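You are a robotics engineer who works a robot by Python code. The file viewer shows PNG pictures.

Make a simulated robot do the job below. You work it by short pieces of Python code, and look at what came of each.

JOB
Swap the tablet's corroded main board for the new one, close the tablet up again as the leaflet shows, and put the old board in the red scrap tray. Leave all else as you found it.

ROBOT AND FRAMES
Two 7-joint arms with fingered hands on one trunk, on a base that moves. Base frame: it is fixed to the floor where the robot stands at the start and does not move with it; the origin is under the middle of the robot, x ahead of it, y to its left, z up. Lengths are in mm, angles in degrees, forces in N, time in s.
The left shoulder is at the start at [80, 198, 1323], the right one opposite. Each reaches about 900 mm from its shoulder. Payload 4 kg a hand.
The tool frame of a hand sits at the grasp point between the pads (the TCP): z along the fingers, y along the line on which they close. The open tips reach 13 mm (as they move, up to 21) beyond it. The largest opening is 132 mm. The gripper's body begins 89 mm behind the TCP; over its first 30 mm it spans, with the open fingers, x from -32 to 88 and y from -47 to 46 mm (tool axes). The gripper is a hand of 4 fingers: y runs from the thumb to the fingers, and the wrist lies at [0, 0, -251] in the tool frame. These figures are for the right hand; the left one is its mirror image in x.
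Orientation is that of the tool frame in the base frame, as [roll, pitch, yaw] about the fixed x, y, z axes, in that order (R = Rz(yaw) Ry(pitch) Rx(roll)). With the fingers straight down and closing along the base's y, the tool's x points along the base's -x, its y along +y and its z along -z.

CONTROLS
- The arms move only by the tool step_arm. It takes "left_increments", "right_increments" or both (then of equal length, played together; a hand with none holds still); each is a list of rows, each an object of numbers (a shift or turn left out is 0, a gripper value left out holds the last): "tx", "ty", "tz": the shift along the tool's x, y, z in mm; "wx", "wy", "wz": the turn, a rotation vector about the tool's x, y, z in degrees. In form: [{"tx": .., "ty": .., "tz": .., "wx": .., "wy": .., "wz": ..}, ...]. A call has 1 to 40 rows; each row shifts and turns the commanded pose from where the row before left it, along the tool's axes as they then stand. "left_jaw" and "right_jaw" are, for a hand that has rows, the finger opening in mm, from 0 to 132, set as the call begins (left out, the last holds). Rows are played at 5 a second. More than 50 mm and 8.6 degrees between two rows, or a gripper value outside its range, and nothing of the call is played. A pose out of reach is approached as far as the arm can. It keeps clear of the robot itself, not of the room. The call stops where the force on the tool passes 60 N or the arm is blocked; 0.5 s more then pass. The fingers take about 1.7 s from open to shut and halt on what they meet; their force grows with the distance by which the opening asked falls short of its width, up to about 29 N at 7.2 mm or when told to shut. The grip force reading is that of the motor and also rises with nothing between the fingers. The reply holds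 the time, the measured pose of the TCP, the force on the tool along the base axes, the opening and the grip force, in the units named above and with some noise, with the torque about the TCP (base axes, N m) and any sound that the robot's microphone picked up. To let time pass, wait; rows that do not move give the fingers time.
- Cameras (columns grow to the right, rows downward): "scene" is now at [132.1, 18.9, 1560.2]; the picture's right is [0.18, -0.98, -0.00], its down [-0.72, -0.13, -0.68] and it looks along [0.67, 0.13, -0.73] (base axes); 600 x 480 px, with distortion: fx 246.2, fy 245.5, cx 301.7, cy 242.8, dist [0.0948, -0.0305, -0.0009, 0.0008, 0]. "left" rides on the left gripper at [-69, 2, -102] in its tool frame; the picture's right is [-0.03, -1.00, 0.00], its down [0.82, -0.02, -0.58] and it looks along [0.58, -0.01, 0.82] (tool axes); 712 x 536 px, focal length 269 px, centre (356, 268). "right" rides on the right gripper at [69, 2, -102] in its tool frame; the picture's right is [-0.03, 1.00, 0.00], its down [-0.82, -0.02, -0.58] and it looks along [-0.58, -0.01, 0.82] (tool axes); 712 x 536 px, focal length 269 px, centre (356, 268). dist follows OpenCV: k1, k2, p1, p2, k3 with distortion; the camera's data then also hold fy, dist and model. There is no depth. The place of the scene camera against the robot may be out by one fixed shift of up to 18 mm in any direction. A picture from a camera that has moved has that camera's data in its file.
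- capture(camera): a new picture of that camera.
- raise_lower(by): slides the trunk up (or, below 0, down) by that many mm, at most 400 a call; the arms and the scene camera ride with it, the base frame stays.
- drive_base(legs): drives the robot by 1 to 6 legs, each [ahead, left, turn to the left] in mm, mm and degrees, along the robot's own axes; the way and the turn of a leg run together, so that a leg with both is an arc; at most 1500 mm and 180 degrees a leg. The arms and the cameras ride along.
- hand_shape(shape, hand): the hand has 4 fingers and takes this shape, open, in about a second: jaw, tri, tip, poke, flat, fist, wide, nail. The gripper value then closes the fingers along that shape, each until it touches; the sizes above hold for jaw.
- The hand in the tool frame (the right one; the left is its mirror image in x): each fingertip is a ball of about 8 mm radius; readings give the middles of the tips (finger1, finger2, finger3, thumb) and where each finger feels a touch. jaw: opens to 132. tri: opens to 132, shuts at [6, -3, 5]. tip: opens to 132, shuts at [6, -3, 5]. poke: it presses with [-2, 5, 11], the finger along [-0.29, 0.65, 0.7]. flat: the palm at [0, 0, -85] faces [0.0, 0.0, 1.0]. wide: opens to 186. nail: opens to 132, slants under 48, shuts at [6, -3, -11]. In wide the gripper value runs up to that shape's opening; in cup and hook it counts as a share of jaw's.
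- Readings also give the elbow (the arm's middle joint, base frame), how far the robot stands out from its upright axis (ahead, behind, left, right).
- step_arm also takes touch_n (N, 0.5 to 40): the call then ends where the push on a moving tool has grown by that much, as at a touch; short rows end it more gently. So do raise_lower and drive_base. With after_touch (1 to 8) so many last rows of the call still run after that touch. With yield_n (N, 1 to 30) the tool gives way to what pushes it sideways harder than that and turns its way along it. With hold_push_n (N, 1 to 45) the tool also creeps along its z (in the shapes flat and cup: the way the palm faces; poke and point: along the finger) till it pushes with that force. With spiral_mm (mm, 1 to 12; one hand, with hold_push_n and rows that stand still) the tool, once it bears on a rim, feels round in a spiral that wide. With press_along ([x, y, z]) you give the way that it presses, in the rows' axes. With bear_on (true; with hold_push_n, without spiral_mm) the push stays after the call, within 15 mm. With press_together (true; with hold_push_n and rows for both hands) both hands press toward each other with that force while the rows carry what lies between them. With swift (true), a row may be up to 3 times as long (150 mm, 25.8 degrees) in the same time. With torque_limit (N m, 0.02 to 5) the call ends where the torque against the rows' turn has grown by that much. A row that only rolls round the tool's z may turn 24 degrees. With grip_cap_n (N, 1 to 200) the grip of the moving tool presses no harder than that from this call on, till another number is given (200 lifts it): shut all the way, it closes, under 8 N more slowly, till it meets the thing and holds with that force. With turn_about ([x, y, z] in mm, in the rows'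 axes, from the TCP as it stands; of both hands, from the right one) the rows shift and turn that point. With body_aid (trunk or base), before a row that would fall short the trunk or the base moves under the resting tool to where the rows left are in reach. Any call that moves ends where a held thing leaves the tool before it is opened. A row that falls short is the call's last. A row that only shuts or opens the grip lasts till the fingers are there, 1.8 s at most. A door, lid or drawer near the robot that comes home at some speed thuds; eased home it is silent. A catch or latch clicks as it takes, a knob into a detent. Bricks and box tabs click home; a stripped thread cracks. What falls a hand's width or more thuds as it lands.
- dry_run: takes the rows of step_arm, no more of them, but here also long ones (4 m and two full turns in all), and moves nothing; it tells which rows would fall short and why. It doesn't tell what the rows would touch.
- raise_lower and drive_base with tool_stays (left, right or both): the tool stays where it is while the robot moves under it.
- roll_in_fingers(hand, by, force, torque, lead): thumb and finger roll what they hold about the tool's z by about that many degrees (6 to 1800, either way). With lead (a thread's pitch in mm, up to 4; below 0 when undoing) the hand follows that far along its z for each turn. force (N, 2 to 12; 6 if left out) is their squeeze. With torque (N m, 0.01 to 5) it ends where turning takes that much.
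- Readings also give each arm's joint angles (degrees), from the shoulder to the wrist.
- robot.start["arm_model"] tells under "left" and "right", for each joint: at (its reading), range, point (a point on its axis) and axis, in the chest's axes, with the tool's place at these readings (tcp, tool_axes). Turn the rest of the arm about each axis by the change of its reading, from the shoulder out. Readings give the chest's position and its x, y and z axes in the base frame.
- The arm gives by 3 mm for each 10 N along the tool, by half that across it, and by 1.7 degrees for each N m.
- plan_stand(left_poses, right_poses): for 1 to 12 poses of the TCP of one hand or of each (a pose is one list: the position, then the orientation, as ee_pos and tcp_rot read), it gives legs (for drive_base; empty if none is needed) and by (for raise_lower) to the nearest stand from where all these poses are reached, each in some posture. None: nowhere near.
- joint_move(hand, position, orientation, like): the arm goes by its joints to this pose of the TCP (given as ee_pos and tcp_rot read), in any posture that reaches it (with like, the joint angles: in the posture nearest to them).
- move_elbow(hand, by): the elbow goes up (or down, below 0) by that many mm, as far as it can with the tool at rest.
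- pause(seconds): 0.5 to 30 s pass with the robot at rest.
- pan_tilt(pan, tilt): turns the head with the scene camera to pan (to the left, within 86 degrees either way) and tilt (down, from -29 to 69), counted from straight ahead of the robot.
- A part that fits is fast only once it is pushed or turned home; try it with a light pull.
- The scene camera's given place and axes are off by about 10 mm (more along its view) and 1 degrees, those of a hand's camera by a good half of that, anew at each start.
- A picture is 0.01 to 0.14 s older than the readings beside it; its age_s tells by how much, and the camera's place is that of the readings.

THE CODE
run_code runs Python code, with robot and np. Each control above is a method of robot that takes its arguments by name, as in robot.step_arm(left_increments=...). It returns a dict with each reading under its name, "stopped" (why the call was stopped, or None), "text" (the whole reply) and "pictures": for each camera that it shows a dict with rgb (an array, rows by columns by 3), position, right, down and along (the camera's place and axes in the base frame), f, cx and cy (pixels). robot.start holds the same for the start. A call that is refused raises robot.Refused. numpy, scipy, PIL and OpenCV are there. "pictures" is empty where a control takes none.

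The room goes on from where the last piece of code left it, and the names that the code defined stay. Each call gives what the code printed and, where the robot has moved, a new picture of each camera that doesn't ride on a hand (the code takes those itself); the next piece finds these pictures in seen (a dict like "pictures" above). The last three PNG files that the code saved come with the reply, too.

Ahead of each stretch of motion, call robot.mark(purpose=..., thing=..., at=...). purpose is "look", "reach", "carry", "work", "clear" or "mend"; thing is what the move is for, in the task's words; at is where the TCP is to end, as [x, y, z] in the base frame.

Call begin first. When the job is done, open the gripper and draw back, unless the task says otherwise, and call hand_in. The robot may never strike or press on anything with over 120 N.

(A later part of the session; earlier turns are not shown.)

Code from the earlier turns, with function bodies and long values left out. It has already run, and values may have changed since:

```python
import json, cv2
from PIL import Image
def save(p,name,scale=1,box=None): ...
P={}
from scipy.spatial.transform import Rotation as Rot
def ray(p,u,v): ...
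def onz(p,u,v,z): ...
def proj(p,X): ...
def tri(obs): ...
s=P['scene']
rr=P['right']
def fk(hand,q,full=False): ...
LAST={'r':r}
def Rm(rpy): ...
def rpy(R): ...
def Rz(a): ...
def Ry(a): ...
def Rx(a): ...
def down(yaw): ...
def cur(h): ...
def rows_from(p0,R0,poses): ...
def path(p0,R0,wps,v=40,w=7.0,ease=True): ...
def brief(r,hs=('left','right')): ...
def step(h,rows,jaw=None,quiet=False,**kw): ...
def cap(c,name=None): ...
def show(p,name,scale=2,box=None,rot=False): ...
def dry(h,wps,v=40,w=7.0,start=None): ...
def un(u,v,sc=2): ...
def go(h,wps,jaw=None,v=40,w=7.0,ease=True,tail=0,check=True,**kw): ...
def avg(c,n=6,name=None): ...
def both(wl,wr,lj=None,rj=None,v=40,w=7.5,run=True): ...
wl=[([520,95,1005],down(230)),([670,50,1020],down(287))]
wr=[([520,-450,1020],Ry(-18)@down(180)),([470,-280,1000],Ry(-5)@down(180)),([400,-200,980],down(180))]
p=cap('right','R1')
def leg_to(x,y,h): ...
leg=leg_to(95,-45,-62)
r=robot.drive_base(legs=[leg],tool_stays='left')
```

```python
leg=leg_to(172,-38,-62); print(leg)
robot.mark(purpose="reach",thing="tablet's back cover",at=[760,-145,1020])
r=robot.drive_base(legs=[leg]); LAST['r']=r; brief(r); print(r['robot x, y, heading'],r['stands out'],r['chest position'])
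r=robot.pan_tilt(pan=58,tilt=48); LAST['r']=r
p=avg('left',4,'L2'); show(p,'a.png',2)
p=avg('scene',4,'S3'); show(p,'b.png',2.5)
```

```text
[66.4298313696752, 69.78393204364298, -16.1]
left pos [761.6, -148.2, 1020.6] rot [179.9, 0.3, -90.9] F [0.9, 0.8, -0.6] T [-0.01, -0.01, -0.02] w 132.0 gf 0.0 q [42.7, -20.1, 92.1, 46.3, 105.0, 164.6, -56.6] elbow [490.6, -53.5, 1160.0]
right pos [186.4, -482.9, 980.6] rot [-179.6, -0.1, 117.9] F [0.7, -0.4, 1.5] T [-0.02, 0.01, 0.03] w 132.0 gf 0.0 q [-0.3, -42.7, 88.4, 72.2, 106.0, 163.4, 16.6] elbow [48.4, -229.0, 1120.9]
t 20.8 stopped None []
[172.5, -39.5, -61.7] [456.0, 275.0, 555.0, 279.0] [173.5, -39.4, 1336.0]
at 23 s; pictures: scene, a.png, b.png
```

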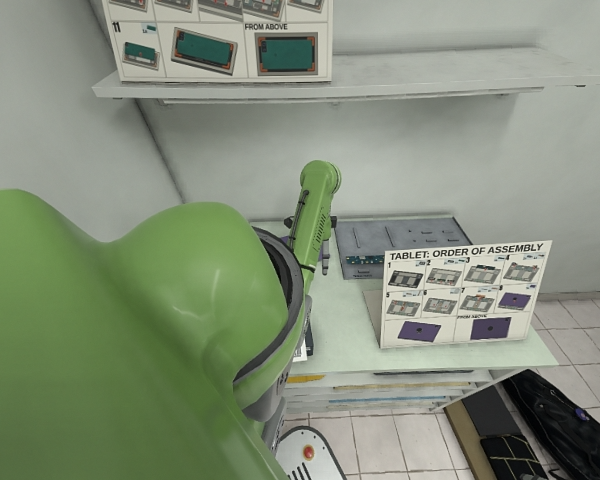

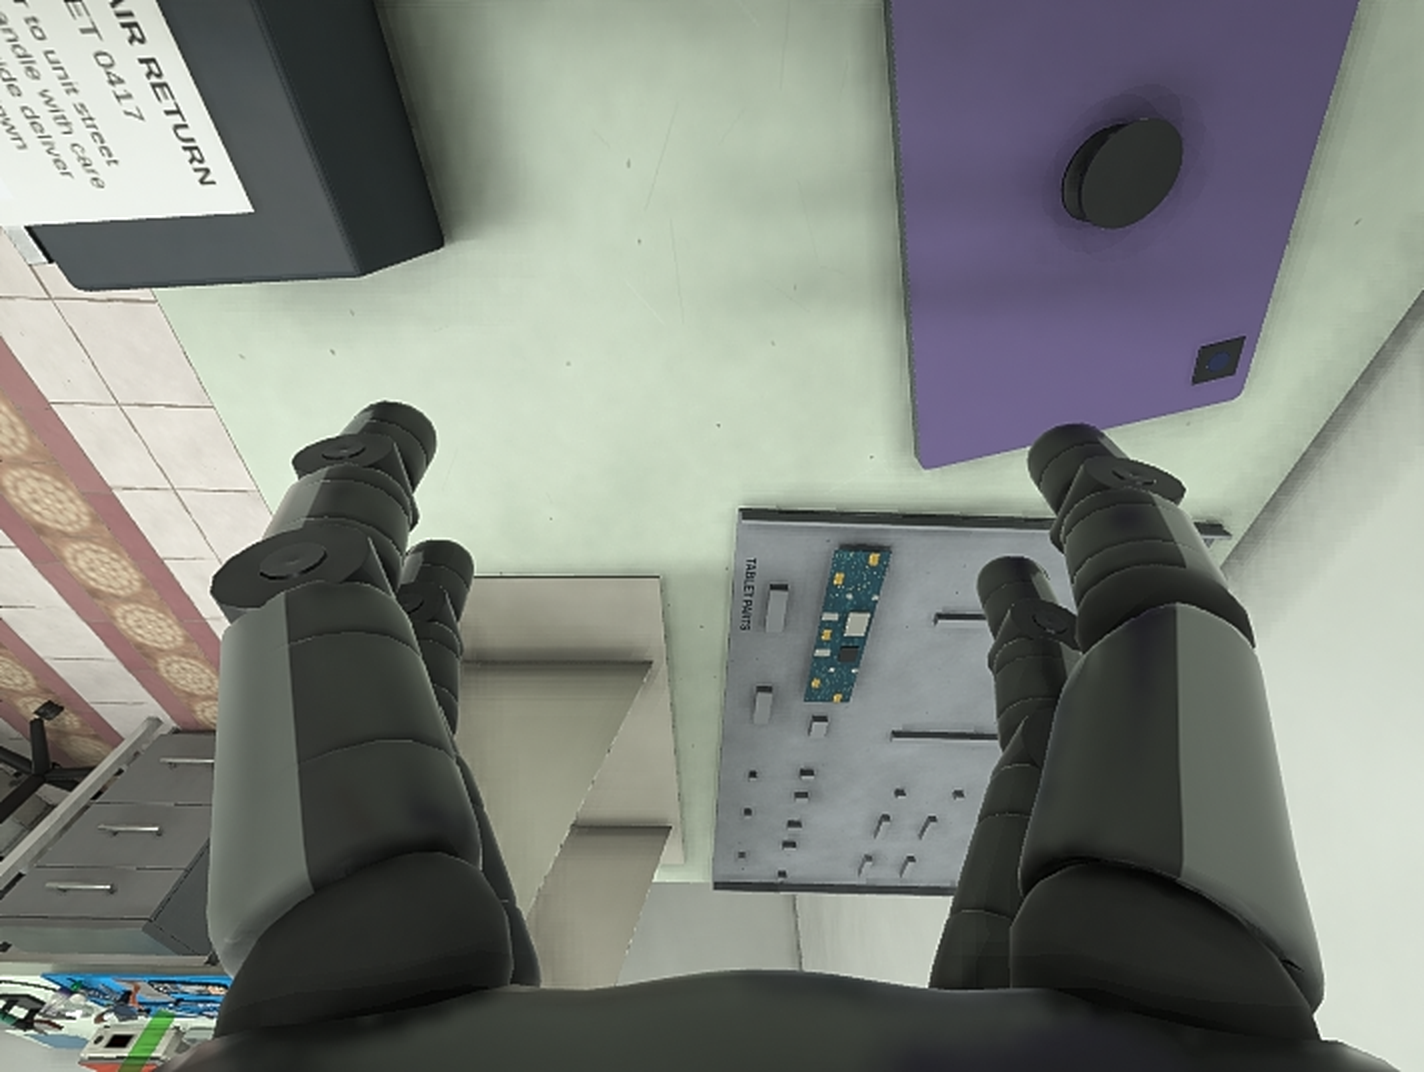

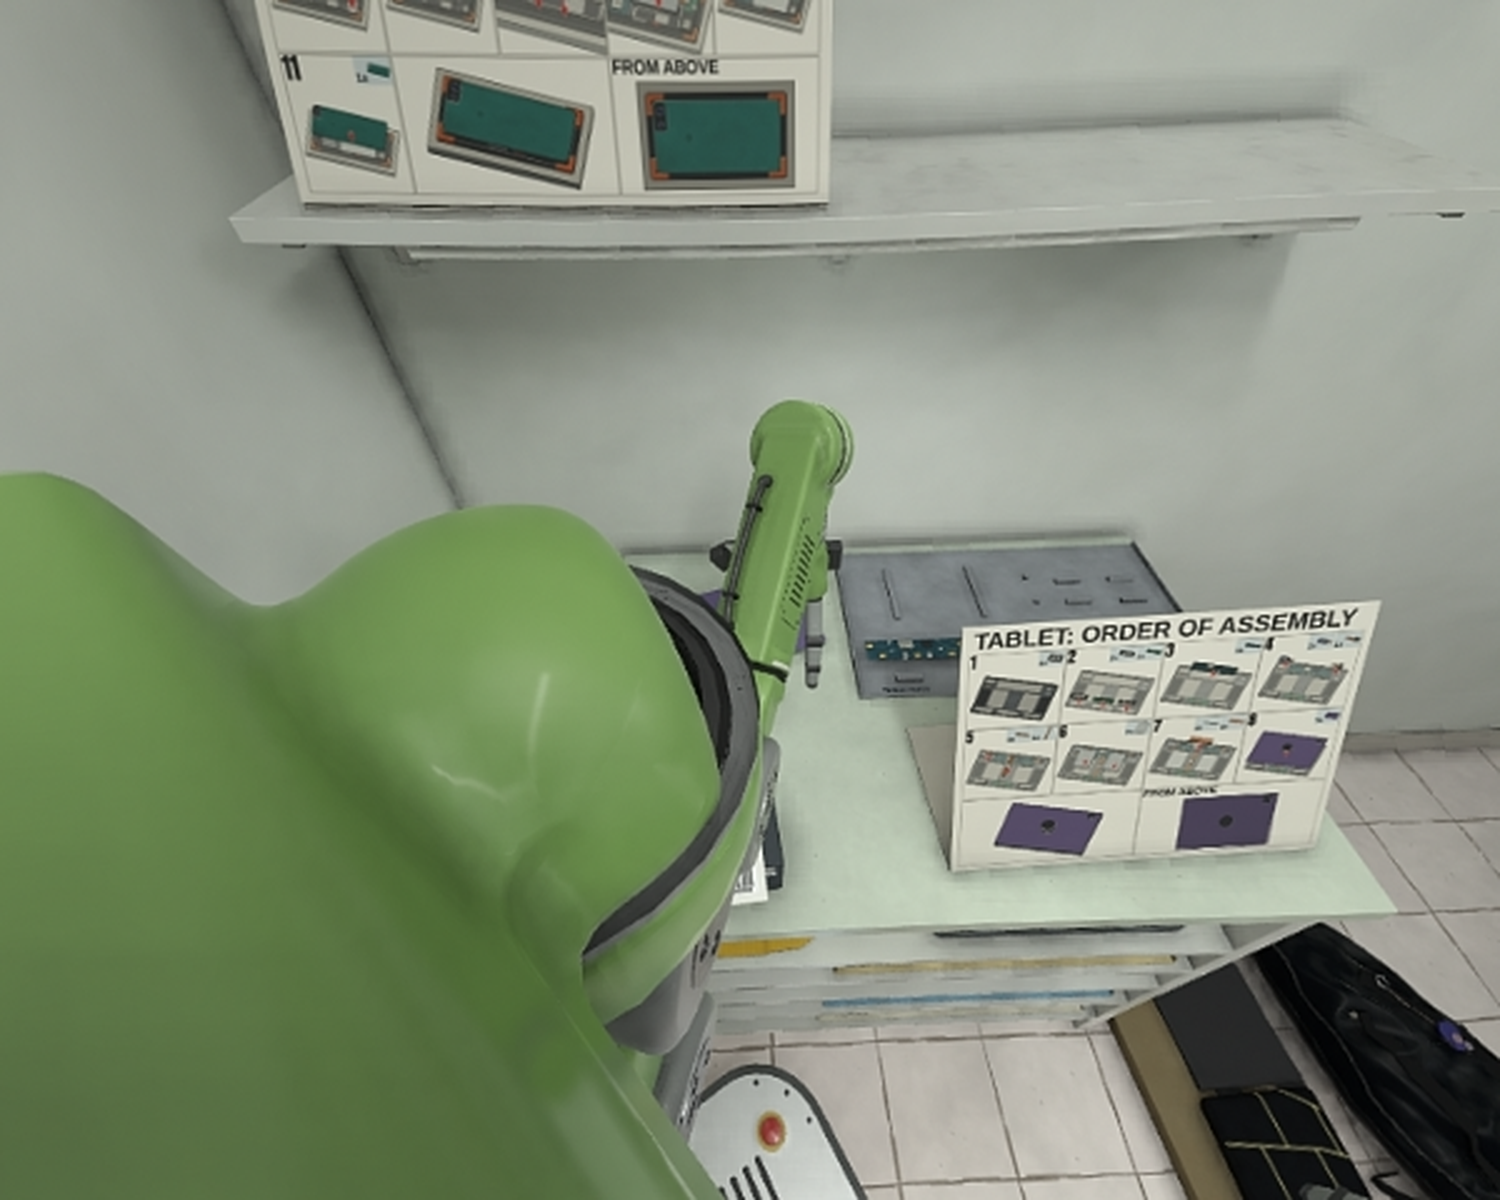

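```python
np.set_printoptions(precision=2,suppress=True)
rs=[robot.capture(camera='left') for _ in range(10)]
print(rs[0].keys()); print(rs[0]['text'])
ps=[x['pictures']['left'] for x in rs]
print(np.array([np.r_[q['position'],1000*np.array(q['along']),1000*np.array(q['right'])] for q in ps]))
r=LAST['r']; tp,tR=cur('left')
p=P['L2']
Rc=np.array([p['right'],p['down'],p['along']]).T
print('cam in tool',tR.T@(p['position']-tp)); print(np.round(tR.T@Rc*1000))
tips=np.array(r['left_fingertips']); print(tips)
im=cv2.resize(p['rgb'],None,fx=2,fy=2,interpolation=cv2.INTER_CUBIC)
for t in tips:
    X=tp+tR@t; d=X-p['position']; d/=np.linalg.norm(d); a=np.cross(d,[0,0,1]); a/=np.linalg.norm(a); b=np.cross(d,a)
    uv=proj(p,[X+8*(a*np.cos(k)+b*np.sin(k)) for k in np.linspace(0,6.28,40)])
    cv2.polylines(im,[np.round((uv+0.5)*2-0.5).astype(np.int32)],True,(255,0,0),1)
Image.fromarray(im).save('a.png')
```

```text
dict_keys(['stopped', 'text', 'taken', 'pictures'])
taken
[[ 761.2  -79.4 1122.7    5.1 -575.9 -817.6 1000.     9.7   -0.6]
 [ 761.2  -79.4 1122.7    5.1 -575.9 -817.6 1000.     9.7   -0.6]
 [ 761.2  -79.4 1122.7    5.1 -575.9 -817.6 1000.     9.7   -0.6]
 [ 761.2  -79.4 1122.7    5.1 -575.9 -817.6 1000.     9.7   -0.6]
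 [ 761.2  -79.4 1122.7    5.1 -575.9 -817.6 1000.     9.7   -0.6]
 [ 761.2  -79.4 1122.7    5.1 -575.9 -817.6 1000.     9.7   -0.6]
 [ 761.2  -79.4 1122.7    5.1 -575.9 -817.6 1000.     9.7   -0.6]
 [ 761.2  -79.4 1122.7    5.1 -575.9 -817.6 1000.     9.7   -0.6]
 [ 761.2  -79.4 1122.7    5.1 -575.9 -817.6 1000.     9.7   -0.6]
 [ 761.2  -79.4 1122.7    5.1 -575.9 -817.6 1000.     9.7   -0.6]]
cam in tool [ -68.75    0.86 -101.46]
[[  -24.   815.   579.]
 [-1000.   -20.   -13.]
 [    1.  -579.   816.]]
[[-18.3  74.1   5.2]
 [ 18.2  74.    5.2]
 [ 18.2 -74.4   4.9]
 [-17.9 -74.2   4.3]]
at 23 s; pictures: a.png
```

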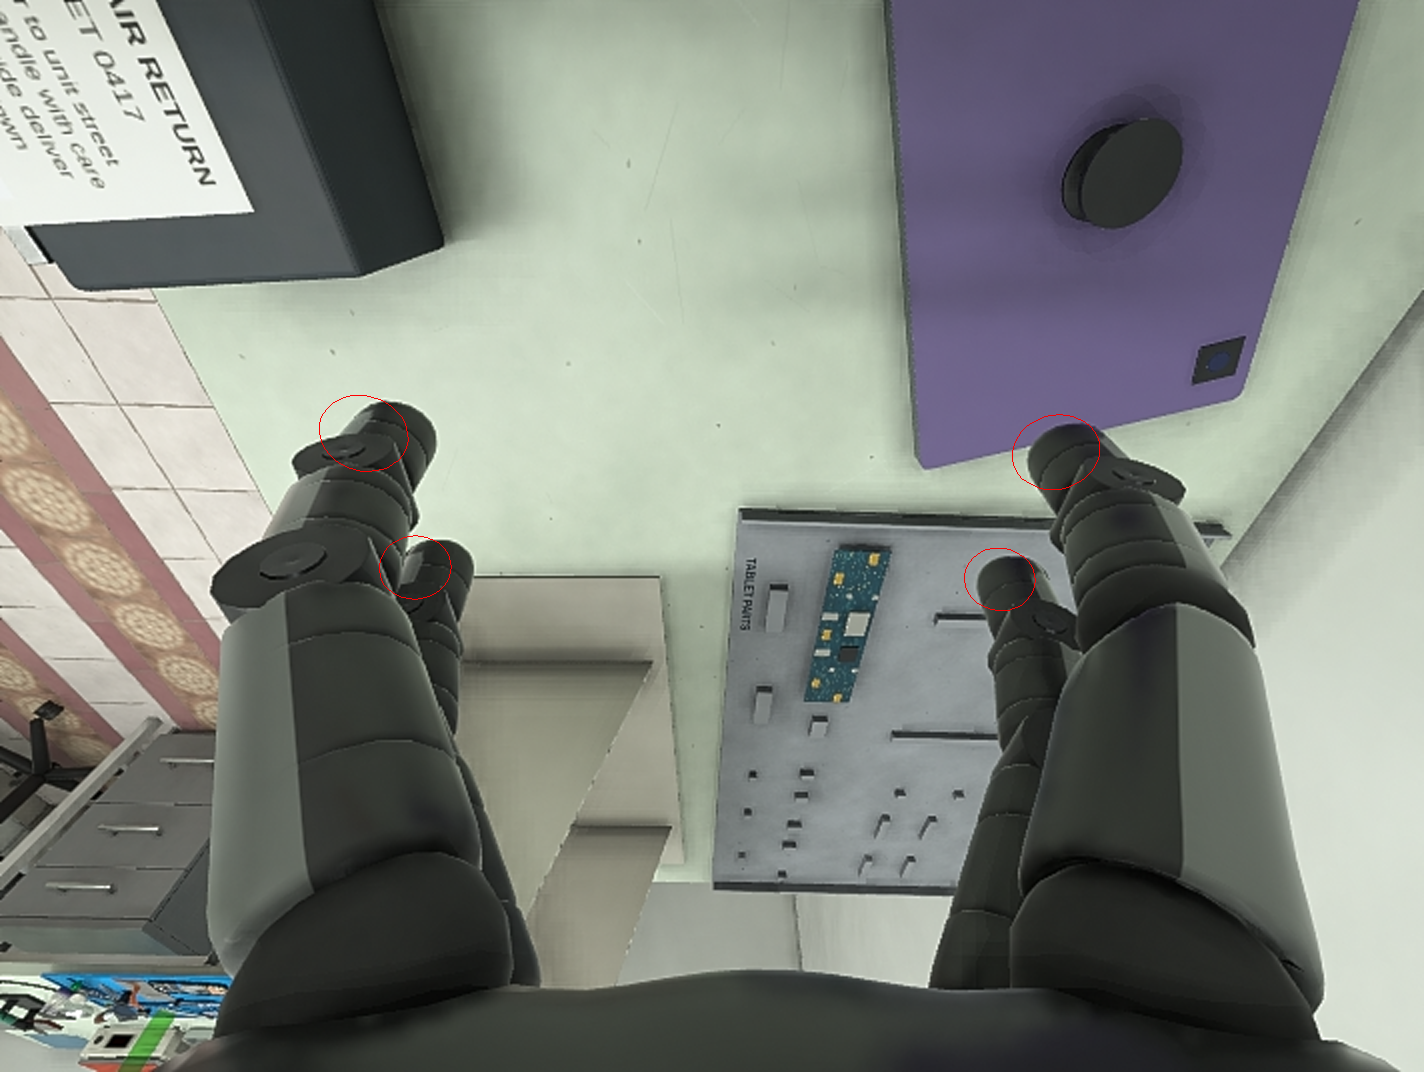

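```python
from scipy.optimize import least_squares
a=np.radians(1.48); 
M_R=np.array([[-0.0259,-0.9997,0.0],[0.8156,-0.0211,-0.5782],[0.5780,-0.0150,0.8159]]).T
U,_,Vt=np.linalg.svd(M_R); M_R=U@Vt
M_t=np.array([-69.2,1.6,-101.9])
PAIRS=[]
def toolpose(p):
    Rc=np.array([p['right'],p['down'],p['along']],float).T; U,_,Vt=np.linalg.svd(Rc); Rc=U@Vt
    R=Rc@M_R.T; return np.array(p['position'],float)-R@M_t,R
CAL=np.zeros(7)
def cal(p,c=None):
    c=CAL if c is None else c
    t,R=toolpose(p); Rc=R@M_R@Rot.from_rotvec(np.radians(c[3:6])).as_matrix()
    return dict(rgb=p['rgb'],position=t+R@(M_t+c[:3]),right=Rc[:,0],down=Rc[:,1],along=Rc[:,2],f=p['f']*(1+c[6]/100),cx=355.5,cy=267.5)
obs=np.array([(393,441),(437,571),(1012,588),(1072,461)])/2-0.25
t,R=toolpose(P['L2']); print(t,rpy(R))
def res(c):
    c=np.r_[c,0]
    return np.r_[(proj(cal(P['L2'],c),[t+R@k for k in tips])-obs).ravel()/1.0,c[:3]/4,c[3:6]/0.4]
so=least_squares(res,np.zeros(6)); print(so.x,so.fun); CAL=np.r_[so.x,0]
L1,L2=cal(P['L1']),cal(P['L2'])
h=lambda u,v,s=2:((u+0.5)/s-0.5,(v+0.5)/s-0.5)
print('knob',tri([(L2,*h(1131,172)),(P['R1'],*h(640,684,1.5))]))
print('FR',tri([(L2,*h(921,469)),(L1,*h(851,731))]))
print('tray',tri([(L2,*h(738,520)),(L1,*h(718,734))]))
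print('board',tri([(L2,*h(804,700)),(L1,*h(719,837))]),tri([(L2,*h(891,551)),(L1,*h(811,765))]))
print('speck',tri([(L2,*h(718,425)),(L1,*h(779,647))]))
for z in (875,880,885): print(z,onz(L2,*h(1131,172),z),onz(L2,*h(1150,119),z),onz(L2,*h(1112,228),z))
```

```text
[ 761.61 -148.33 1020.6 ] [179.96   0.16 -90.93]
[-1.64  4.16  0.02  0.09 -0.15 -0.22] [-0.39 -0.16  0.21  0.26  0.6  -0.96 -0.41  0.72 -0.41  1.04  0.    0.24
 -0.38 -0.55]
knob (array([917.71, -78.59, 870.01]), [2.0, 2.0])
FR (array([ 879.27, -222.94,  845.7 ]), [1.2, 1.2])
tray (array([ 773.92, -259.03,  847.56]), [0.0, 0.0])
board (array([ 834.59, -436.15,  842.01]), [0.1, 0.1]) (array([ 874.68, -287.48,  839.59]), [0.8, 0.8])
speck (array([ 778.13, -185.81,  829.2 ]), [24.8, 24.8])
875 [915.26 -80.48 875.  ] [914.84 -64.54 875.  ] [916.18 -99.03 875.  ]
880 [912.07 -80.43 880.  ] [911.66 -64.8  880.  ] [912.96 -98.6  880.  ]
885 [908.88 -80.37 885.  ] [908.47 -65.07 885.  ] [909.75 -98.17 885.  ]
at 23 s; pictures: none, as the robot has not moved
```

```python
R1=P['R1']; LF=P['leaf1']
for z in (830,840,850):
    print(z,'edge L1',onz(L1,*h(309,5),z),onz(L1,*h(330,360),z),'L2',onz(L2,*h(153,291),z),onz(L2,*h(268,500),z),'R1',onz(R1,*h(500,365,1.5),z),'rr',onz(rr,*h(500,441,1.5),z),'LF',onz(LF,*un(700,610),z))
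print('tray FL',tri([(L2,*h(738,520)),(L1,*h(718,734)),(R1,*h(494,600,1.5)),(LF,*un(732,347))]))
print('tab FR',tri([(L2,*h(921,469)),(L1,*h(851,731)),(R1,*h(528,650,1.5)),(LF,*un(693,293))]))
print('tab FL',tri([(L1,*h(921,476)),(R1,*h(737,625,1.5)),(LF,*un(446,323))]))
print('tab BR',tri([(L2,*h(1243,398)),(R1,*h(560,702,1.5)),(LF,*un(658,242))]))
print('stand',tri([(L2,*h(660,576)),(L1,*h(643,744)),(R1,*h(434,575,1.5)),(LF,*un(799,375))]))
print('printer',tri([(L2,*h(358,276)),(L1,*h(559,630)),(R1,*h(660,591,1.5)),(LF,*un(523,350))]))
print('tab BL',onz(L1,*h(1197,483),846))
print('wall',onz(L2,*h(1424,290),835),onz(L2,*h(1228,560),835))
S3=P['S3']
print('leaf TL',tri([(S3,*h(962,627,2.5)),(P['leaf2'],*un(433,307)),(s,*h(1158,589,2.5))]))
print('shelf',tri([(S3,*h(245,241,2.5)),(s,*h(628,183,2.5))]))
```

```text
830 edge L1 [478.29 115.46 830.  ] [475.75 -31.66 830.  ] L2 [ 473.77 -136.25  830.  ] [ 474.95 -259.69  830.  ] R1 [ 474.95 -222.96  830.  ] rr [ 478.53 -180.51  830.  ] LF [ 476.67 -220.85  830.  ]
840 edge L1 [483.93 115.56 840.  ] [481.48 -26.54 840.  ] L2 [ 483.44 -134.25  840.  ] [ 484.58 -253.47  840.  ] R1 [ 469.23 -221.82  840.  ] rr [ 469.95 -179.17  840.  ] LF [ 469.36 -220.98  840.  ]
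850 edge L1 [489.57 115.67 850.  ] [487.21 -21.42 850.  ] L2 [ 493.12 -132.25  850.  ] [ 494.22 -247.25  850.  ] R1 [ 463.5  -220.67  850.  ] rr [ 461.38 -177.83  850.  ] LF [ 462.05 -221.11  850.  ]
tray FL (array([ 772.38, -255.97,  843.3 ]), [5.2, 5.5, 6.4, 4.2])
tab FR (array([ 876.6 , -218.56,  848.32]), [3.1, 1.2, 2.8, 0.8])
tab FL (array([800.41,  17.33, 855.54]), [2.3, 2.3, 1.5])
tab BR (array([1032.17, -175.27,  850.62]), [1.8, 0.4, 1.5])
stand (array([ 721.98, -310.69,  837.43]), [1.7, 2.4, 1.0, 0.2])
printer (array([ 629.75, -109.34,  912.01]), [4.5, 1.1, 3.2, 1.4])
tab BL [965.06  58.39 846.  ]
wall [1106.26 -127.12  835.  ] [1104.08 -294.58  835.  ]
leaf TL (array([ 666.07, -305.54, 1100.15]), [1.8, 5.3, 5.8])
shelf (array([ 896.27,  301.53, 1373.25]), [0.6, 0.6])
at 23 s; pictures: none, as the robot has not moved
```

```python
show(S3,'a.png',8,(260,350,420,480))
print('estop',onz(S3,*h(771,1130,2.5),262), 'expected',np.array([172.5,-39.5,0])+Rz(-61.7)@np.array([148,124,262]))
for u,v in [(765,1066),(730,1072),(700,1098),(800,1074),(830,1110),(865,1195)]:
    print(onz(S3,*h(u,v,2.5),255))
print('leg foot',[onz(S3,*h(1078,1026,2.5),0)])
print('shelf corner R',tri([(S3,*h(1222,925,2.5)),(LF,*un(1290,745)),(R1,*h(88,281,1.5))]))
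print('foot R',tri([(S3,*h(1078,1026,2.5)),(LF,*un(1025,893)),(R1,*h(282,207,1.5))]))
print('shelf1 L',tri([(LF,*un(94,755)),(R1,*h(977,274,1.5))]))
print('shelf1 R',tri([(LF,*un(1290,745)),(R1,*h(88,281,1.5)),(rr,*h(50,325,1.5))]))
print('low shelf',[onz(LF,*un(700,882),z) for z in (60,100,150,200)])
print('floor', onz(LF,*un(365,905),0),onz(LF,*un(1030,893),0))
for hd,y in ((-60,200),(-60,225)):
  print(robot.plan_stand(left_poses=[[1010,-160,850,180,0,-73],[1020,-60,850,180,0,-73]])['text']);break
```

```text
estop [ 349.26 -100.88  262.  ] expected [ 351.84 -111.02  262.  ]
[428.42 -98.24 255.  ]
[424.93 -39.27 255.  ]
[396.04  10.92 255.  ]
[ 414.15 -155.56  255.  ]
[ 366.69 -198.12  255.  ]
[ 269.06 -234.95  255.  ]
leg foot [array([ 483.65, -752.95,    0.  ])]
shelf corner R (array([ 496.26, -756.61,  583.55]), [21.4, 9.4, 12.5])
foot R (array([ 425.48, -571.71,  406.08]), [8.8, 20.6, 12.2])
shelf1 L (array([482.49, 279.51, 642.06]), [1.2, 1.2])
shelf1 R (array([ 478.69, -738.44,  602.05]), [2.7, 2.3, 1.1])
low shelf [array([ 498.1, -205.4,   60. ]), array([ 490.09, -206.13,  100.  ]), array([ 480.08, -207.05,  150.  ]), array([ 470.07, -207.97,  200.  ])]
floor [491.04 359.12   0.  ] [ 480.23 -762.44    0.  ]
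legs: None
by: None
at 23 s; pictures: scene, a.png
```

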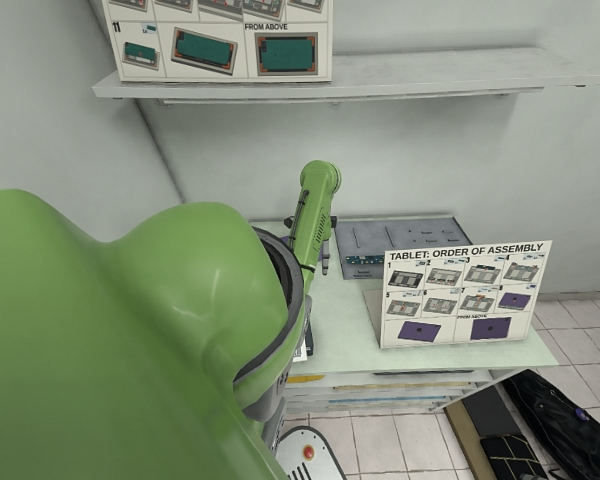

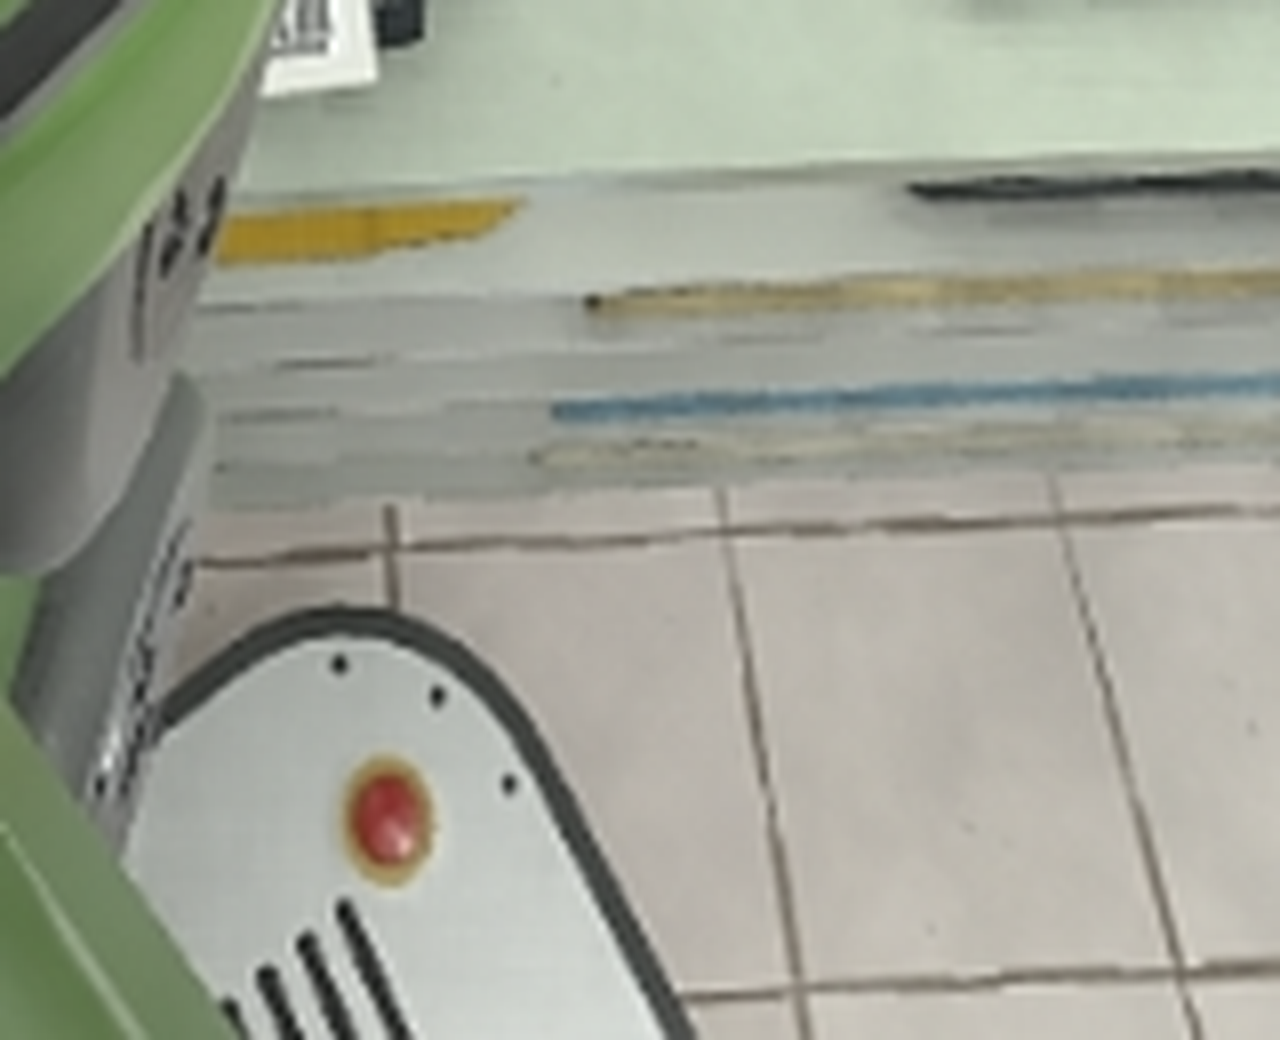

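```python
leg=leg_to(200,-60,-61.7); print(leg)
robot.mark(purpose="reach",thing="tablet's back cover",at=[790,-168,1020])
r=robot.drive_base(legs=[leg]); LAST['r']=r; brief(r,('left',)); print(r['robot x, y, heading'],r['stands out'],r['chest position'])
def cur(h):
    if h=='left':
        p=robot.capture(camera='left')['pictures']['left']; return toolpose(p)
    r=LAST['r']; return np.array(r[h+'_ee_pos'],float),Rm(r[h+'_tcp_rot'])
def snap(name,n=4):
    p=avg('left',n,name); p['tips']=np.array(LAST['r']['left_fingertips']); p['shape']=LAST['r']['left_shape']
    PAIRS.append((name,np.array(LAST['r']['left_ee_pos']),Rm(LAST['r']['left_tcp_rot'])))
    return p
snap('L3',2)
print(dry('left',[([917,-79,960],down(-73))]))
print(dry('left',[([917,-79,960],down(-73)),([1006,-163,900],None),([1006,-163,850],None)]))
print(dry('left',[([917,-79,960],down(-73)),([905,195,900],down(0)),([905,195,855],None)]))
print(dry('left',[([850,-30,960],down(-73)),([720,60,900],None),([720,60,840],None)]))
print(dry('left',[([850,-30,960],down(-73)),([800,200,920],down(0)),([690,245,880],None)]))
```

```text
[31.27007687289385, 14.623005585833184, 0.0]
left pos [791.0, -171.8, 1019.6] rot [179.8, 0.4, -90.9] F [-0.4, 0.3, -0.1] T [0.04, 0.01, 0.0] w 132.0 gf 0.1 q [42.6, -20.0, 92.0, 46.2, 105.0, 164.6, -56.6] elbow [516.6, -76.1, 1160.4]
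t 24.4 stopped None []
[198.7, -58.3, -61.9] [459.0, 275.0, 556.0, 278.0] [203.2, -63.1, 1335.6]
(6, 'every row is in reach')
(11, 'every row is in reach')
(18, 'every row is in reach')
(12, 'every row is in reach')
(20, 'left hand would fall short: row 20 (row 20: joint 1 at its end (1 is at the shoulder); short by 10.0 mm and 0.0 degrees; no clear posture reaches the last pose from here; it does with the base -71.0 mm ahead and 71.0 to the left; it does with the tool turned by [15.0, 0.0, 0.0] degrees about the base axes; with body_aid the robot looks for a place from which the rows are in reach)')
at 24 s; pictures: scene
```

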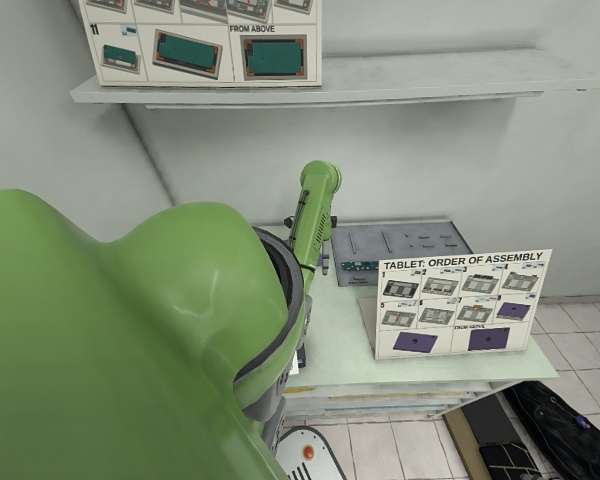

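```python
robot.mark(purpose="reach",thing="tablet's back cover",at=[908,-45,960])
go('left',[([908,-45,960],down(-73))])
p=snap('L4'); show(p,'a.png',2)
def ortho(p,c,z,size=(280,200),res=6,yaw=17,grid=10,name=None,marks=(),lab=True,ret=False):
    # picture x = u (tablet right), picture up = v (away)
    q=cal(p) if 'age_s' in p else p
    V=np.array([np.cos(np.radians(yaw)),np.sin(np.radians(yaw)),0]); U=np.array([V[1],-V[0],0])
    if len(size)==2: u0,u1,v0,v1=-size[0]/2,size[0]/2,-size[1]/2,size[1]/2
    else: u0,u1,v0,v1=size
    W,H=int((u1-u0)*res),int((v1-v0)*res)
    uu,vv=np.meshgrid(u0+(np.arange(W)+0.5)/res,v1-(np.arange(H)+0.5)/res)
    X=np.array([c[0],c[1],z])+uu[...,None]*U+vv[...,None]*V
    m=proj(q,X.reshape(-1,3)).reshape(H,W,2).astype(np.float32)
    im=cv2.remap(q['rgb'],m[...,0],m[...,1],cv2.INTER_CUBIC)
    if ret: return im
    im=im.copy()
    if grid:
        for u in np.arange(np.ceil(u0/grid)*grid,u1,grid):
            x=int(round((u-u0)*res-0.5))
            for v in np.arange(np.ceil(v0/grid)*grid,v1,grid):
                y=int(round((v1-v)*res-0.5)); cv2.drawMarker(im,(x,y),(255,0,0),cv2.MARKER_CROSS,5,1)
            if lab: cv2.putText(im,'%d'%u,(x-12,12),0,0.4,(255,255,0),1)
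        for v in np.arange(np.ceil(v0/grid)*grid,v1,grid):
            if lab: cv2.putText(im,'%d'%v,(0,int((v1-v)*res)+4),0,0.4,(255,255,0),1)
    for mk in marks:
        pts=np.array([[(a-u0)*res-0.5,(v1-b)*res-0.5] for a,b in mk]); cv2.polylines(im,[np.round(pts*16).astype(np.int32)],True,(0,255,0),1,cv2.LINE_AA,4)
    if name: Image.fromarray(im).save(name)
    return im
ortho(p,(919,-80),847,(300,220),5,name='b.png');
```

```text
left pos [905.9, -44.8, 961.8] rot [179.8, -0.4, -73.0] F [0.0, -0.2, 0.5] T [-0.01, 0.04, 0.02] w 132.0 gf 0.0 q [61.3, 8.9, 58.9, 42.9, 124.0, 143.3, -38.6] elbow [609.1, -43.4, 1143.4]
t 26.7 stopped None ["left joints allow a turn about the tool's z of: [150.0, -220.0]"]
at 27 s; pictures: scene, a.png, b.png
```

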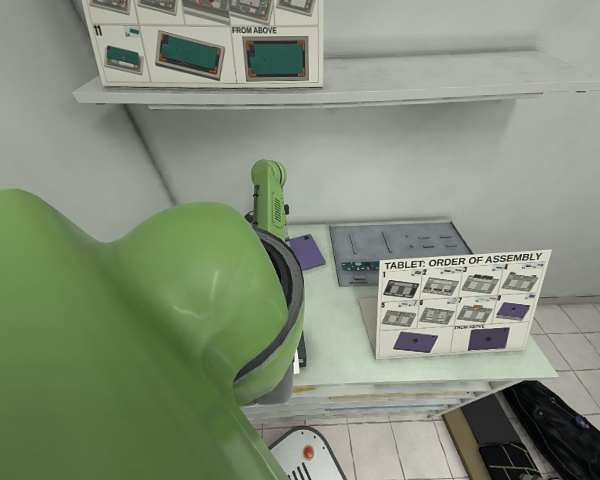

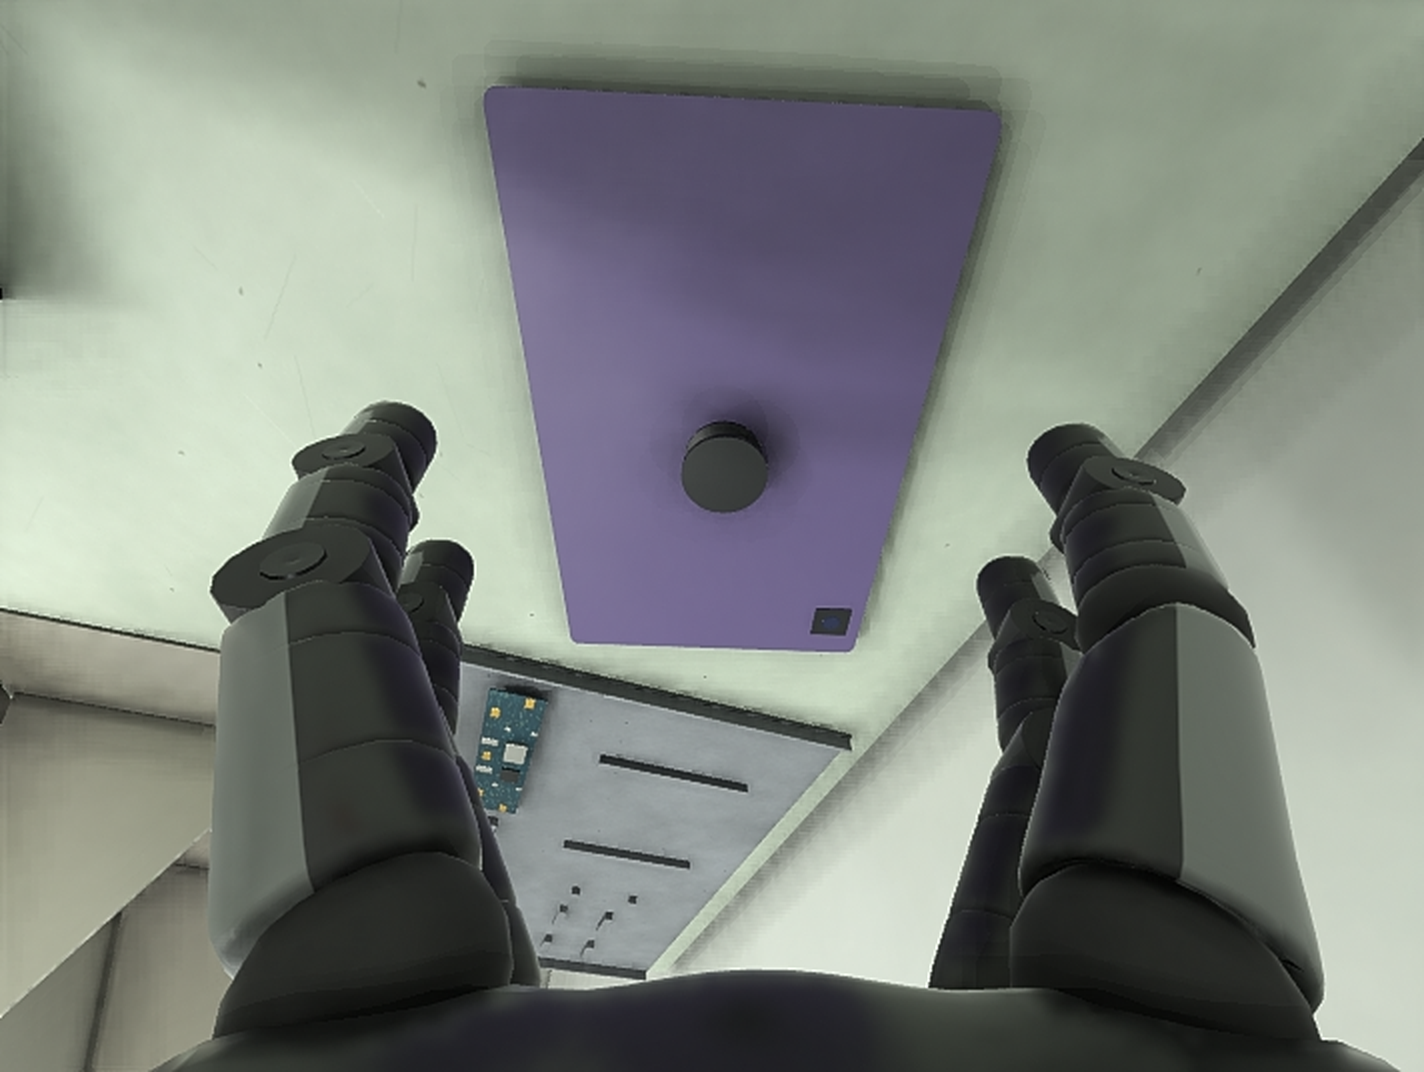

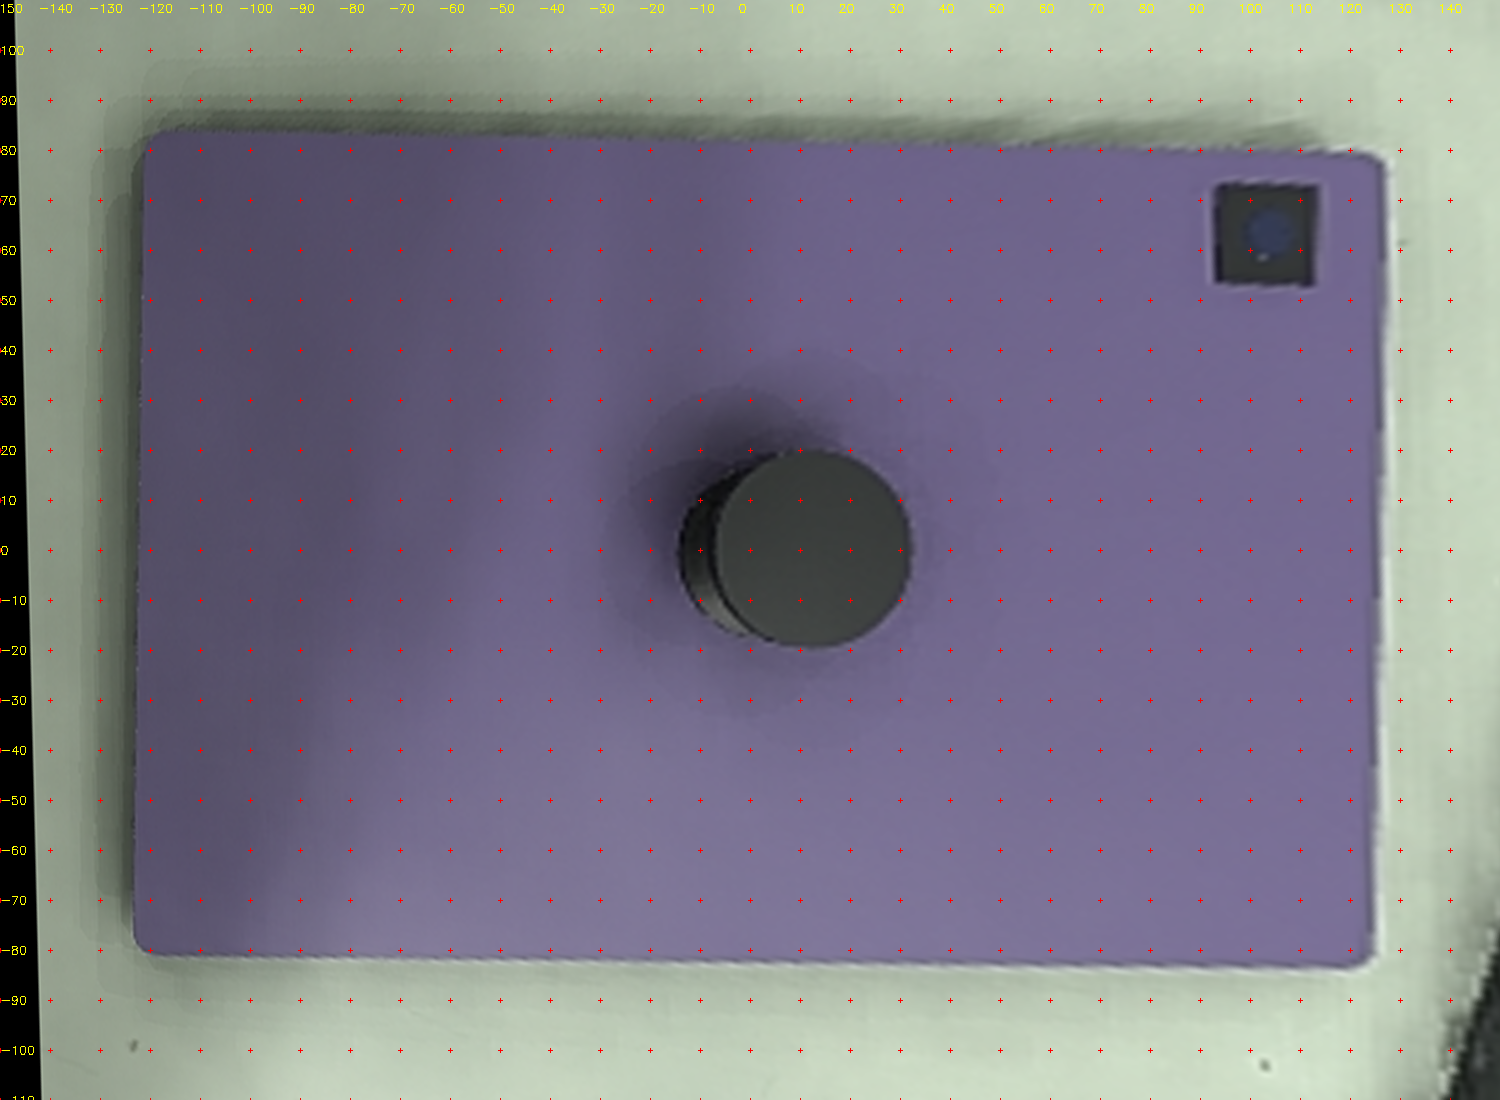

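```python
from scipy import ndimage as ndi
def specks(p,thr=6):
    g=p['rgb'].astype(np.float32); y=g.mean(2)
    bg=cv2.medianBlur(p['rgb'],9).astype(np.float32); d=bg.mean(2)-y
    bench=(bg[...,1]-bg[...,2]>9)&(bg[...,1]-bg[...,0]>2)&(bg[...,1]>110)
    bench=ndi.binary_erosion(bench,iterations=6)
    ds=cv2.GaussianBlur(d,(0,0),0.7)
    mx=(ds==ndi.maximum_filter(ds,7))&(ds>thr)&bench
    out=[]
    for v,u in zip(*np.nonzero(mx)):
        if min(u,v)<4 or u>706 or v>530: continue
        w=np.clip(ds[v-3:v+4,u-3:u+4]-0.3*ds[v,u],0,None); yy,xx=np.mgrid[-3:4,-3:4]
        if (w>0).sum()>26: continue
        out.append((u+(w*xx).sum()/w.sum(),v+(w*yy).sum()/w.sum(),ds[v,u]))
    return np.array(out).reshape(-1,3)
ZB=833.
def tracks(names,tol=3.5,thr=4):
    T=[]
    for n in names:
        q=cal(P[n])
        if 'sp' not in P[n]: P[n]['sp']=specks(P[n],thr)
        for u,v,a in P[n]['sp']:
            X=onz(q,u,v,ZB)
            if np.linalg.norm(X-q['position'])>450: continue
            for t in T:
                if np.linalg.norm(t['X']-X)<tol and n not in [o[0] for o in t['o']]:
                    t['o'].append((n,u,v)); break
            else: T.append(dict(X=X,o=[(n,u,v)]))
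    return [t for t in T if len(t['o'])>1]
T=tracks(['L4','L3','L2','L1'],5)
for t in T: print([(n,tuple(np.round(onz(cal(P[n]),u,v,ZB)[:2],1).tolist())) for n,u,v in t['o']])
```

```text
[('L4', (732.9, -70.1)), ('L3', (736.9, -67.3)), ('L2', (736.9, -68.9))]
[('L4', (714.7, -81.7)), ('L3', (718.8, -78.9)), ('L2', (718.7, -80.4))]
[('L4', (729.4, -79.0)), ('L3', (733.1, -76.9)), ('L2', (733.1, -78.5))]
[('L4', (727.9, -82.6)), ('L3', (731.6, -80.3)), ('L2', (731.0, -83.4))]
[('L4', (726.0, -87.3)), ('L3', (729.0, -87.0)), ('L2', (729.1, -88.4))]
[('L4', (724.6, -91.1)), ('L3', (725.9, -94.4)), ('L2', (726.1, -95.5))]
[('L4', (717.5, -111.9)), ('L3', (721.5, -109.1)), ('L2', (721.6, -110.6)), ('L1', (722.1, -112.5))]
[('L4', (734.0, -113.6)), ('L1', (738.4, -112.1))]
[('L4', (675.7, -170.1)), ('L3', (679.7, -167.2)), ('L2', (679.5, -169.2)), ('L1', (680.1, -170.1))]
[('L4', (1051.6, -100.8)), ('L3', (1054.5, -97.6)), ('L2', (1055.3, -98.8))]
[('L4', (652.6, -256.1)), ('L3', (656.1, -252.7))]
[('L4', (650.8, -269.8)), ('L3', (654.4, -267.1)), ('L2', (654.1, -269.0))]
[('L4', (848.6, -223.5)), ('L3', (851.8, -220.8)), ('L2', (852.2, -222.4))]
[('L4', (962.4, -243.0)), ('L3', (965.6, -240.1))]
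[('L3', (736.2, -69.4)), ('L2', (734.9, -74.1))]
[('L3', (730.4, -83.4)), ('L1', (733.2, -82.8))]
[('L3', (738.4, -116.2)), ('L2', (738.4, -117.0))]
[('L3', (739.2, -124.1)), ('L1', (740.1, -128.5))]
[('L3', (797.2, -128.5)), ('L2', (797.5, -129.8)), ('L1', (797.7, -131.5))]
[('L3', (573.4, -142.6)), ('L2', (572.7, -144.6))]
[('L3', (788.3, -155.3)), ('L2', (788.6, -157.1)), ('L1', (789.1, -158.5))]
[('L3', (555.8, -162.5)), ('L2', (554.9, -164.6))]
[('L3', (506.4, -165.6)), ('L2', (505.3, -167.7))]
[('L3', (1028.0, -197.4)), ('L2', (1028.8, -198.9))]
[('L3', (760.6, -201.6)), ('L2', (760.8, -203.5))]
[('L3', (750.7, -361.5)), ('L2', (751.2, -363.8))]
at 27 s; pictures: none, as the robot has not moved
```

```python
r=LAST['r']; print(r['text'])
for n,pp,RR in PAIRS:
    t,R=toolpose(P[n]); print(n,t,rpy(R),'read',pp,rpy(RR))
def fkw(r,hand='left'):
    t,T,pts=fk(hand,r[hand+'_joint angles'],True); C=np.array(r['chest axes']).T; c=np.array(r['chest position'])
    return c+C@t,C@T,c+pts@C.T
t,T_,pts=fkw(r); print(t,rpy(T_)); print(pts)
```

```text
time_s: 26.7
left_ee_pos: [905.9, -44.8, 961.8]
left_tcp_rot: [179.8, -0.4, -73.0]
left_ft_force: [0.0, -0.2, 0.5]
left_ft_torque: [-0.01, 0.04, 0.02]
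left_grip_width: 132.0
left_grip_force: 0.0
left_shape: jaw
left_fingertips: [[-18.3, 74.1, 5.2], [18.2, 74.0, 5.2], [18.2, -74.4, 4.9], [-17.9, -74.2, 4.3]]
left_joint angles: [61.3, 8.9, 58.9, 42.9, 124.0, 143.3, -38.6]
left_elbow: [609.1, -43.4, 1143.4]
right_ee_pos: [212.7, -503.3, 980.5]
right_tcp_rot: [-179.7, -0.1, 117.9]
right_ft_force: [0.4, -0.2, 0.6]
right_ft_torque: [-0.01, 0.01, -0.01]
right_grip_width: 132.0
right_grip_force: 0.1
right_shape: jaw
right_fingertips: [[18.0, 74.3, 4.6], [-17.4, 73.7, 5.9], [-18.1, -74.9, 5.6], [18.0, -74.2, 5.8]]
right_joint angles: [-0.3, -42.3, 87.8, 72.4, 106.2, 163.2, 16.7]
right_elbow: [75.8, -250.8, 1120.8]
left joints allow a turn about the tool's z of: [150.0, -220.0]
trunk travel left (down, up): [-737.0, 103.0]
robot x, y, heading: [198.5, -58.1, -61.9]
stands out: [456.0, 275.0, 718.0, 279.0]
chest position: [200.9, -59.4, 1336.8]
chest axes: [[0.4695, -0.8829, -0.0013], [0.8829, 0.4695, -0.0014], [0.0018, -0.0005, 1.0]]
head pan, tilt: [57.9, 48.1]
L3 [ 791.66 -171.51 1017.89] [179.88   0.34 -91.03] read [ 791.  -171.8 1019.6] [179.8   0.4 -90.9]
L4 [906.26 -45.04 962.52] [179.93  -0.27 -73.1 ] read [905.9 -44.8 961.8] [179.8  -0.4 -73. ]
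[905.71 -44.2  962.65] [179.94  -0.44 -73.01]
[[ 412.54  -36.25 1436.72]
 [ 412.42  -36.27 1336.62]
 [ 438.14  -36.65 1170.65]
 [ 607.24  -38.74 1140.34]
 [ 711.27  -40.02 1141.  ]
 [ 905.39  -42.3  1214.05]
 [ 905.5   -42.84 1144.05]]
at 27 s; pictures: none, as the robot has not moved
```

```python
p=snap('L5',6); print(toolpose(p)[0],rpy(toolpose(p)[1]))
T=tracks(['L5','L4'],2)
for t in T[:8]: print([(n,tuple(np.round(onz(cal(P[n]),u,v,ZB)[:2],1).tolist())) for n,u,v in t['o']])
def ba(T,names,free,c0,tipobs=True,verbose=True,sig=None):
    fi={n:i for i,n in enumerate(free)}
    def res(x):
        c=x[:7]; zb=x[7]; Q={}
        for n in names:
            q=cal(P[n],c)
            if n in fi: q['position']=q['position']+np.r_[x[8+2*fi[n]:10+2*fi[n]],0]
            Q[n]=q
        out=[]
        for t in T:
            o=[a for a in t['o'] if a[0] in names]
            if len(o)<2: continue
            X=np.mean([onz(Q[n],u,v,zb) for n,u,v in o],0)
            for n,u,v in o: out+=list((proj(Q[n],X)[0]-[u,v])/0.3)
        t,R=toolpose(P['L2'])
        out+=list((proj(cal(P['L2'],c),[t+R@k for k in tips])-obs).ravel()/1.5)
        return np.r_[out,c[:3]/5,c[3:6]/0.6,c[6]/1.0,x[8:]/3]
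    so=least_squares(res,np.r_[c0,833,np.zeros(2*len(free))],loss='soft_l1'); 
    print(so.x,'rms',np.sqrt(np.mean(so.fun**2)),'med',np.median(abs(so.fun)))
    print('sd',np.sqrt(np.diag(np.linalg.inv(so.jac.T@so.jac))))
    return so
def tracks(names,tol=3.5,thr=4,off={}):
    T=[]
    for n in names:
        q=cal(P[n])
        if 'sp' not in P[n]: P[n]['sp']=specks(P[n],thr)
        sp=P[n]['sp']
        for u,v,a in sp:
            if (np.hypot(sp[:,0]-u,sp[:,1]-v)<9).sum()>1: continue
            X=onz(q,u,v,ZB)+np.array(off.get(n,(0,0,0)))
            if np.linalg.norm(X-q['position'])>450: continue
            for t in T:
                if np.linalg.norm(t['X']-X)<tol and n not in [o[0] for o in t['o']]:
                    t['o'].append((n,u,v)); break
            else: T.append(dict(X=X,o=[(n,u,v)]))
    return [t for t in T if len(t['o'])>1]
T=tracks(['L5','L3','L2','L1'],2.5,off={'L3':(-3.7,-2.8,0),'L2':(-3.7,-1.1,0),'L1':(-4.3,0.3,0)}); print(len(T))
so=ba(T,['L5','L3','L2','L1'],['L3','L2','L1'],CAL)
```

```text
[906.26 -45.04 962.52] [179.93  -0.27 -73.1 ]
[('L5', (802.2, 21.6)), ('L4', (802.1, 21.6))]
[('L5', (812.2, 24.4)), ('L4', (812.2, 24.5))]
[('L5', (962.3, 68.9)), ('L4', (962.3, 68.9))]
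[('L5', (782.2, 8.0)), ('L4', (782.2, 8.0))]
[('L5', (799.6, 12.7)), ('L4', (799.7, 12.7))]
[('L5', (1070.1, 45.3)), ('L4', (1070.1, 45.3))]
[('L5', (732.9, -70.0)), ('L4', (732.9, -70.1))]
[('L5', (714.7, -81.7)), ('L4', (714.7, -81.7))]
17
[ -1.62   3.45   0.49  -0.01  -0.39  -0.33  -0.37 840.64  -0.83   0.9
  -0.16   1.81   1.97  -0.82] rms 0.571057814732911 med 0.33523692565154306
sd [0.9  0.64 0.74 0.18 0.18 0.22 0.64 1.9  1.13 1.28 1.28 1.23 1.91 1.21]
at 27 s; pictures: none, as the robot has not moved
```

```python
CAL=so.x[:7].copy(); ZB=so.x[7]
OFF={n:np.r_[so.x[8+2*i:10+2*i],0] for i,n in enumerate(['L3','L2','L1'])}
def C(n):
    q=cal(P[n]); q['position']=q['position']+OFF.get(n,0); return q
print('knob top',tri([(C('L2'),*h(1131,172)),(C('L5'),*h(724.5,474))]))
print('cam window',tri([(C('L2'),*h(1218.5,360)),(C('L5'),*h(830.5,621.5))]))
print('FR',tri([(C('L2'),*h(920,470)),(C('L5'),*h(571,643)),(C('L1'),*h(850,732))]))
print('FL',tri([(C('L5'),*h(484,86)),(C('L1'),*h(921,475))]))
ortho(C('L5'),(917,-79),853,(-30,30,-30,30),14,16.2,5,'a.png');
show(P['L2'],'b.png',8,(510,40,610,130))
show(P['R1'],'c.png',10,(395,420,460,480),rot=True)
```

```text
knob top (array([917.8 , -79.08, 869.93]), [0.3, 0.3])
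cam window (array([1005.25, -154.84,  854.13]), [0.1, 0.1])
FR (array([ 874.88, -217.91,  853.17]), [1.2, 0.3, 1.4])
FL (array([806.99,  13.61, 849.99]), [0.9, 0.9])
at 27 s; pictures: a.png, b.png, c.png
```

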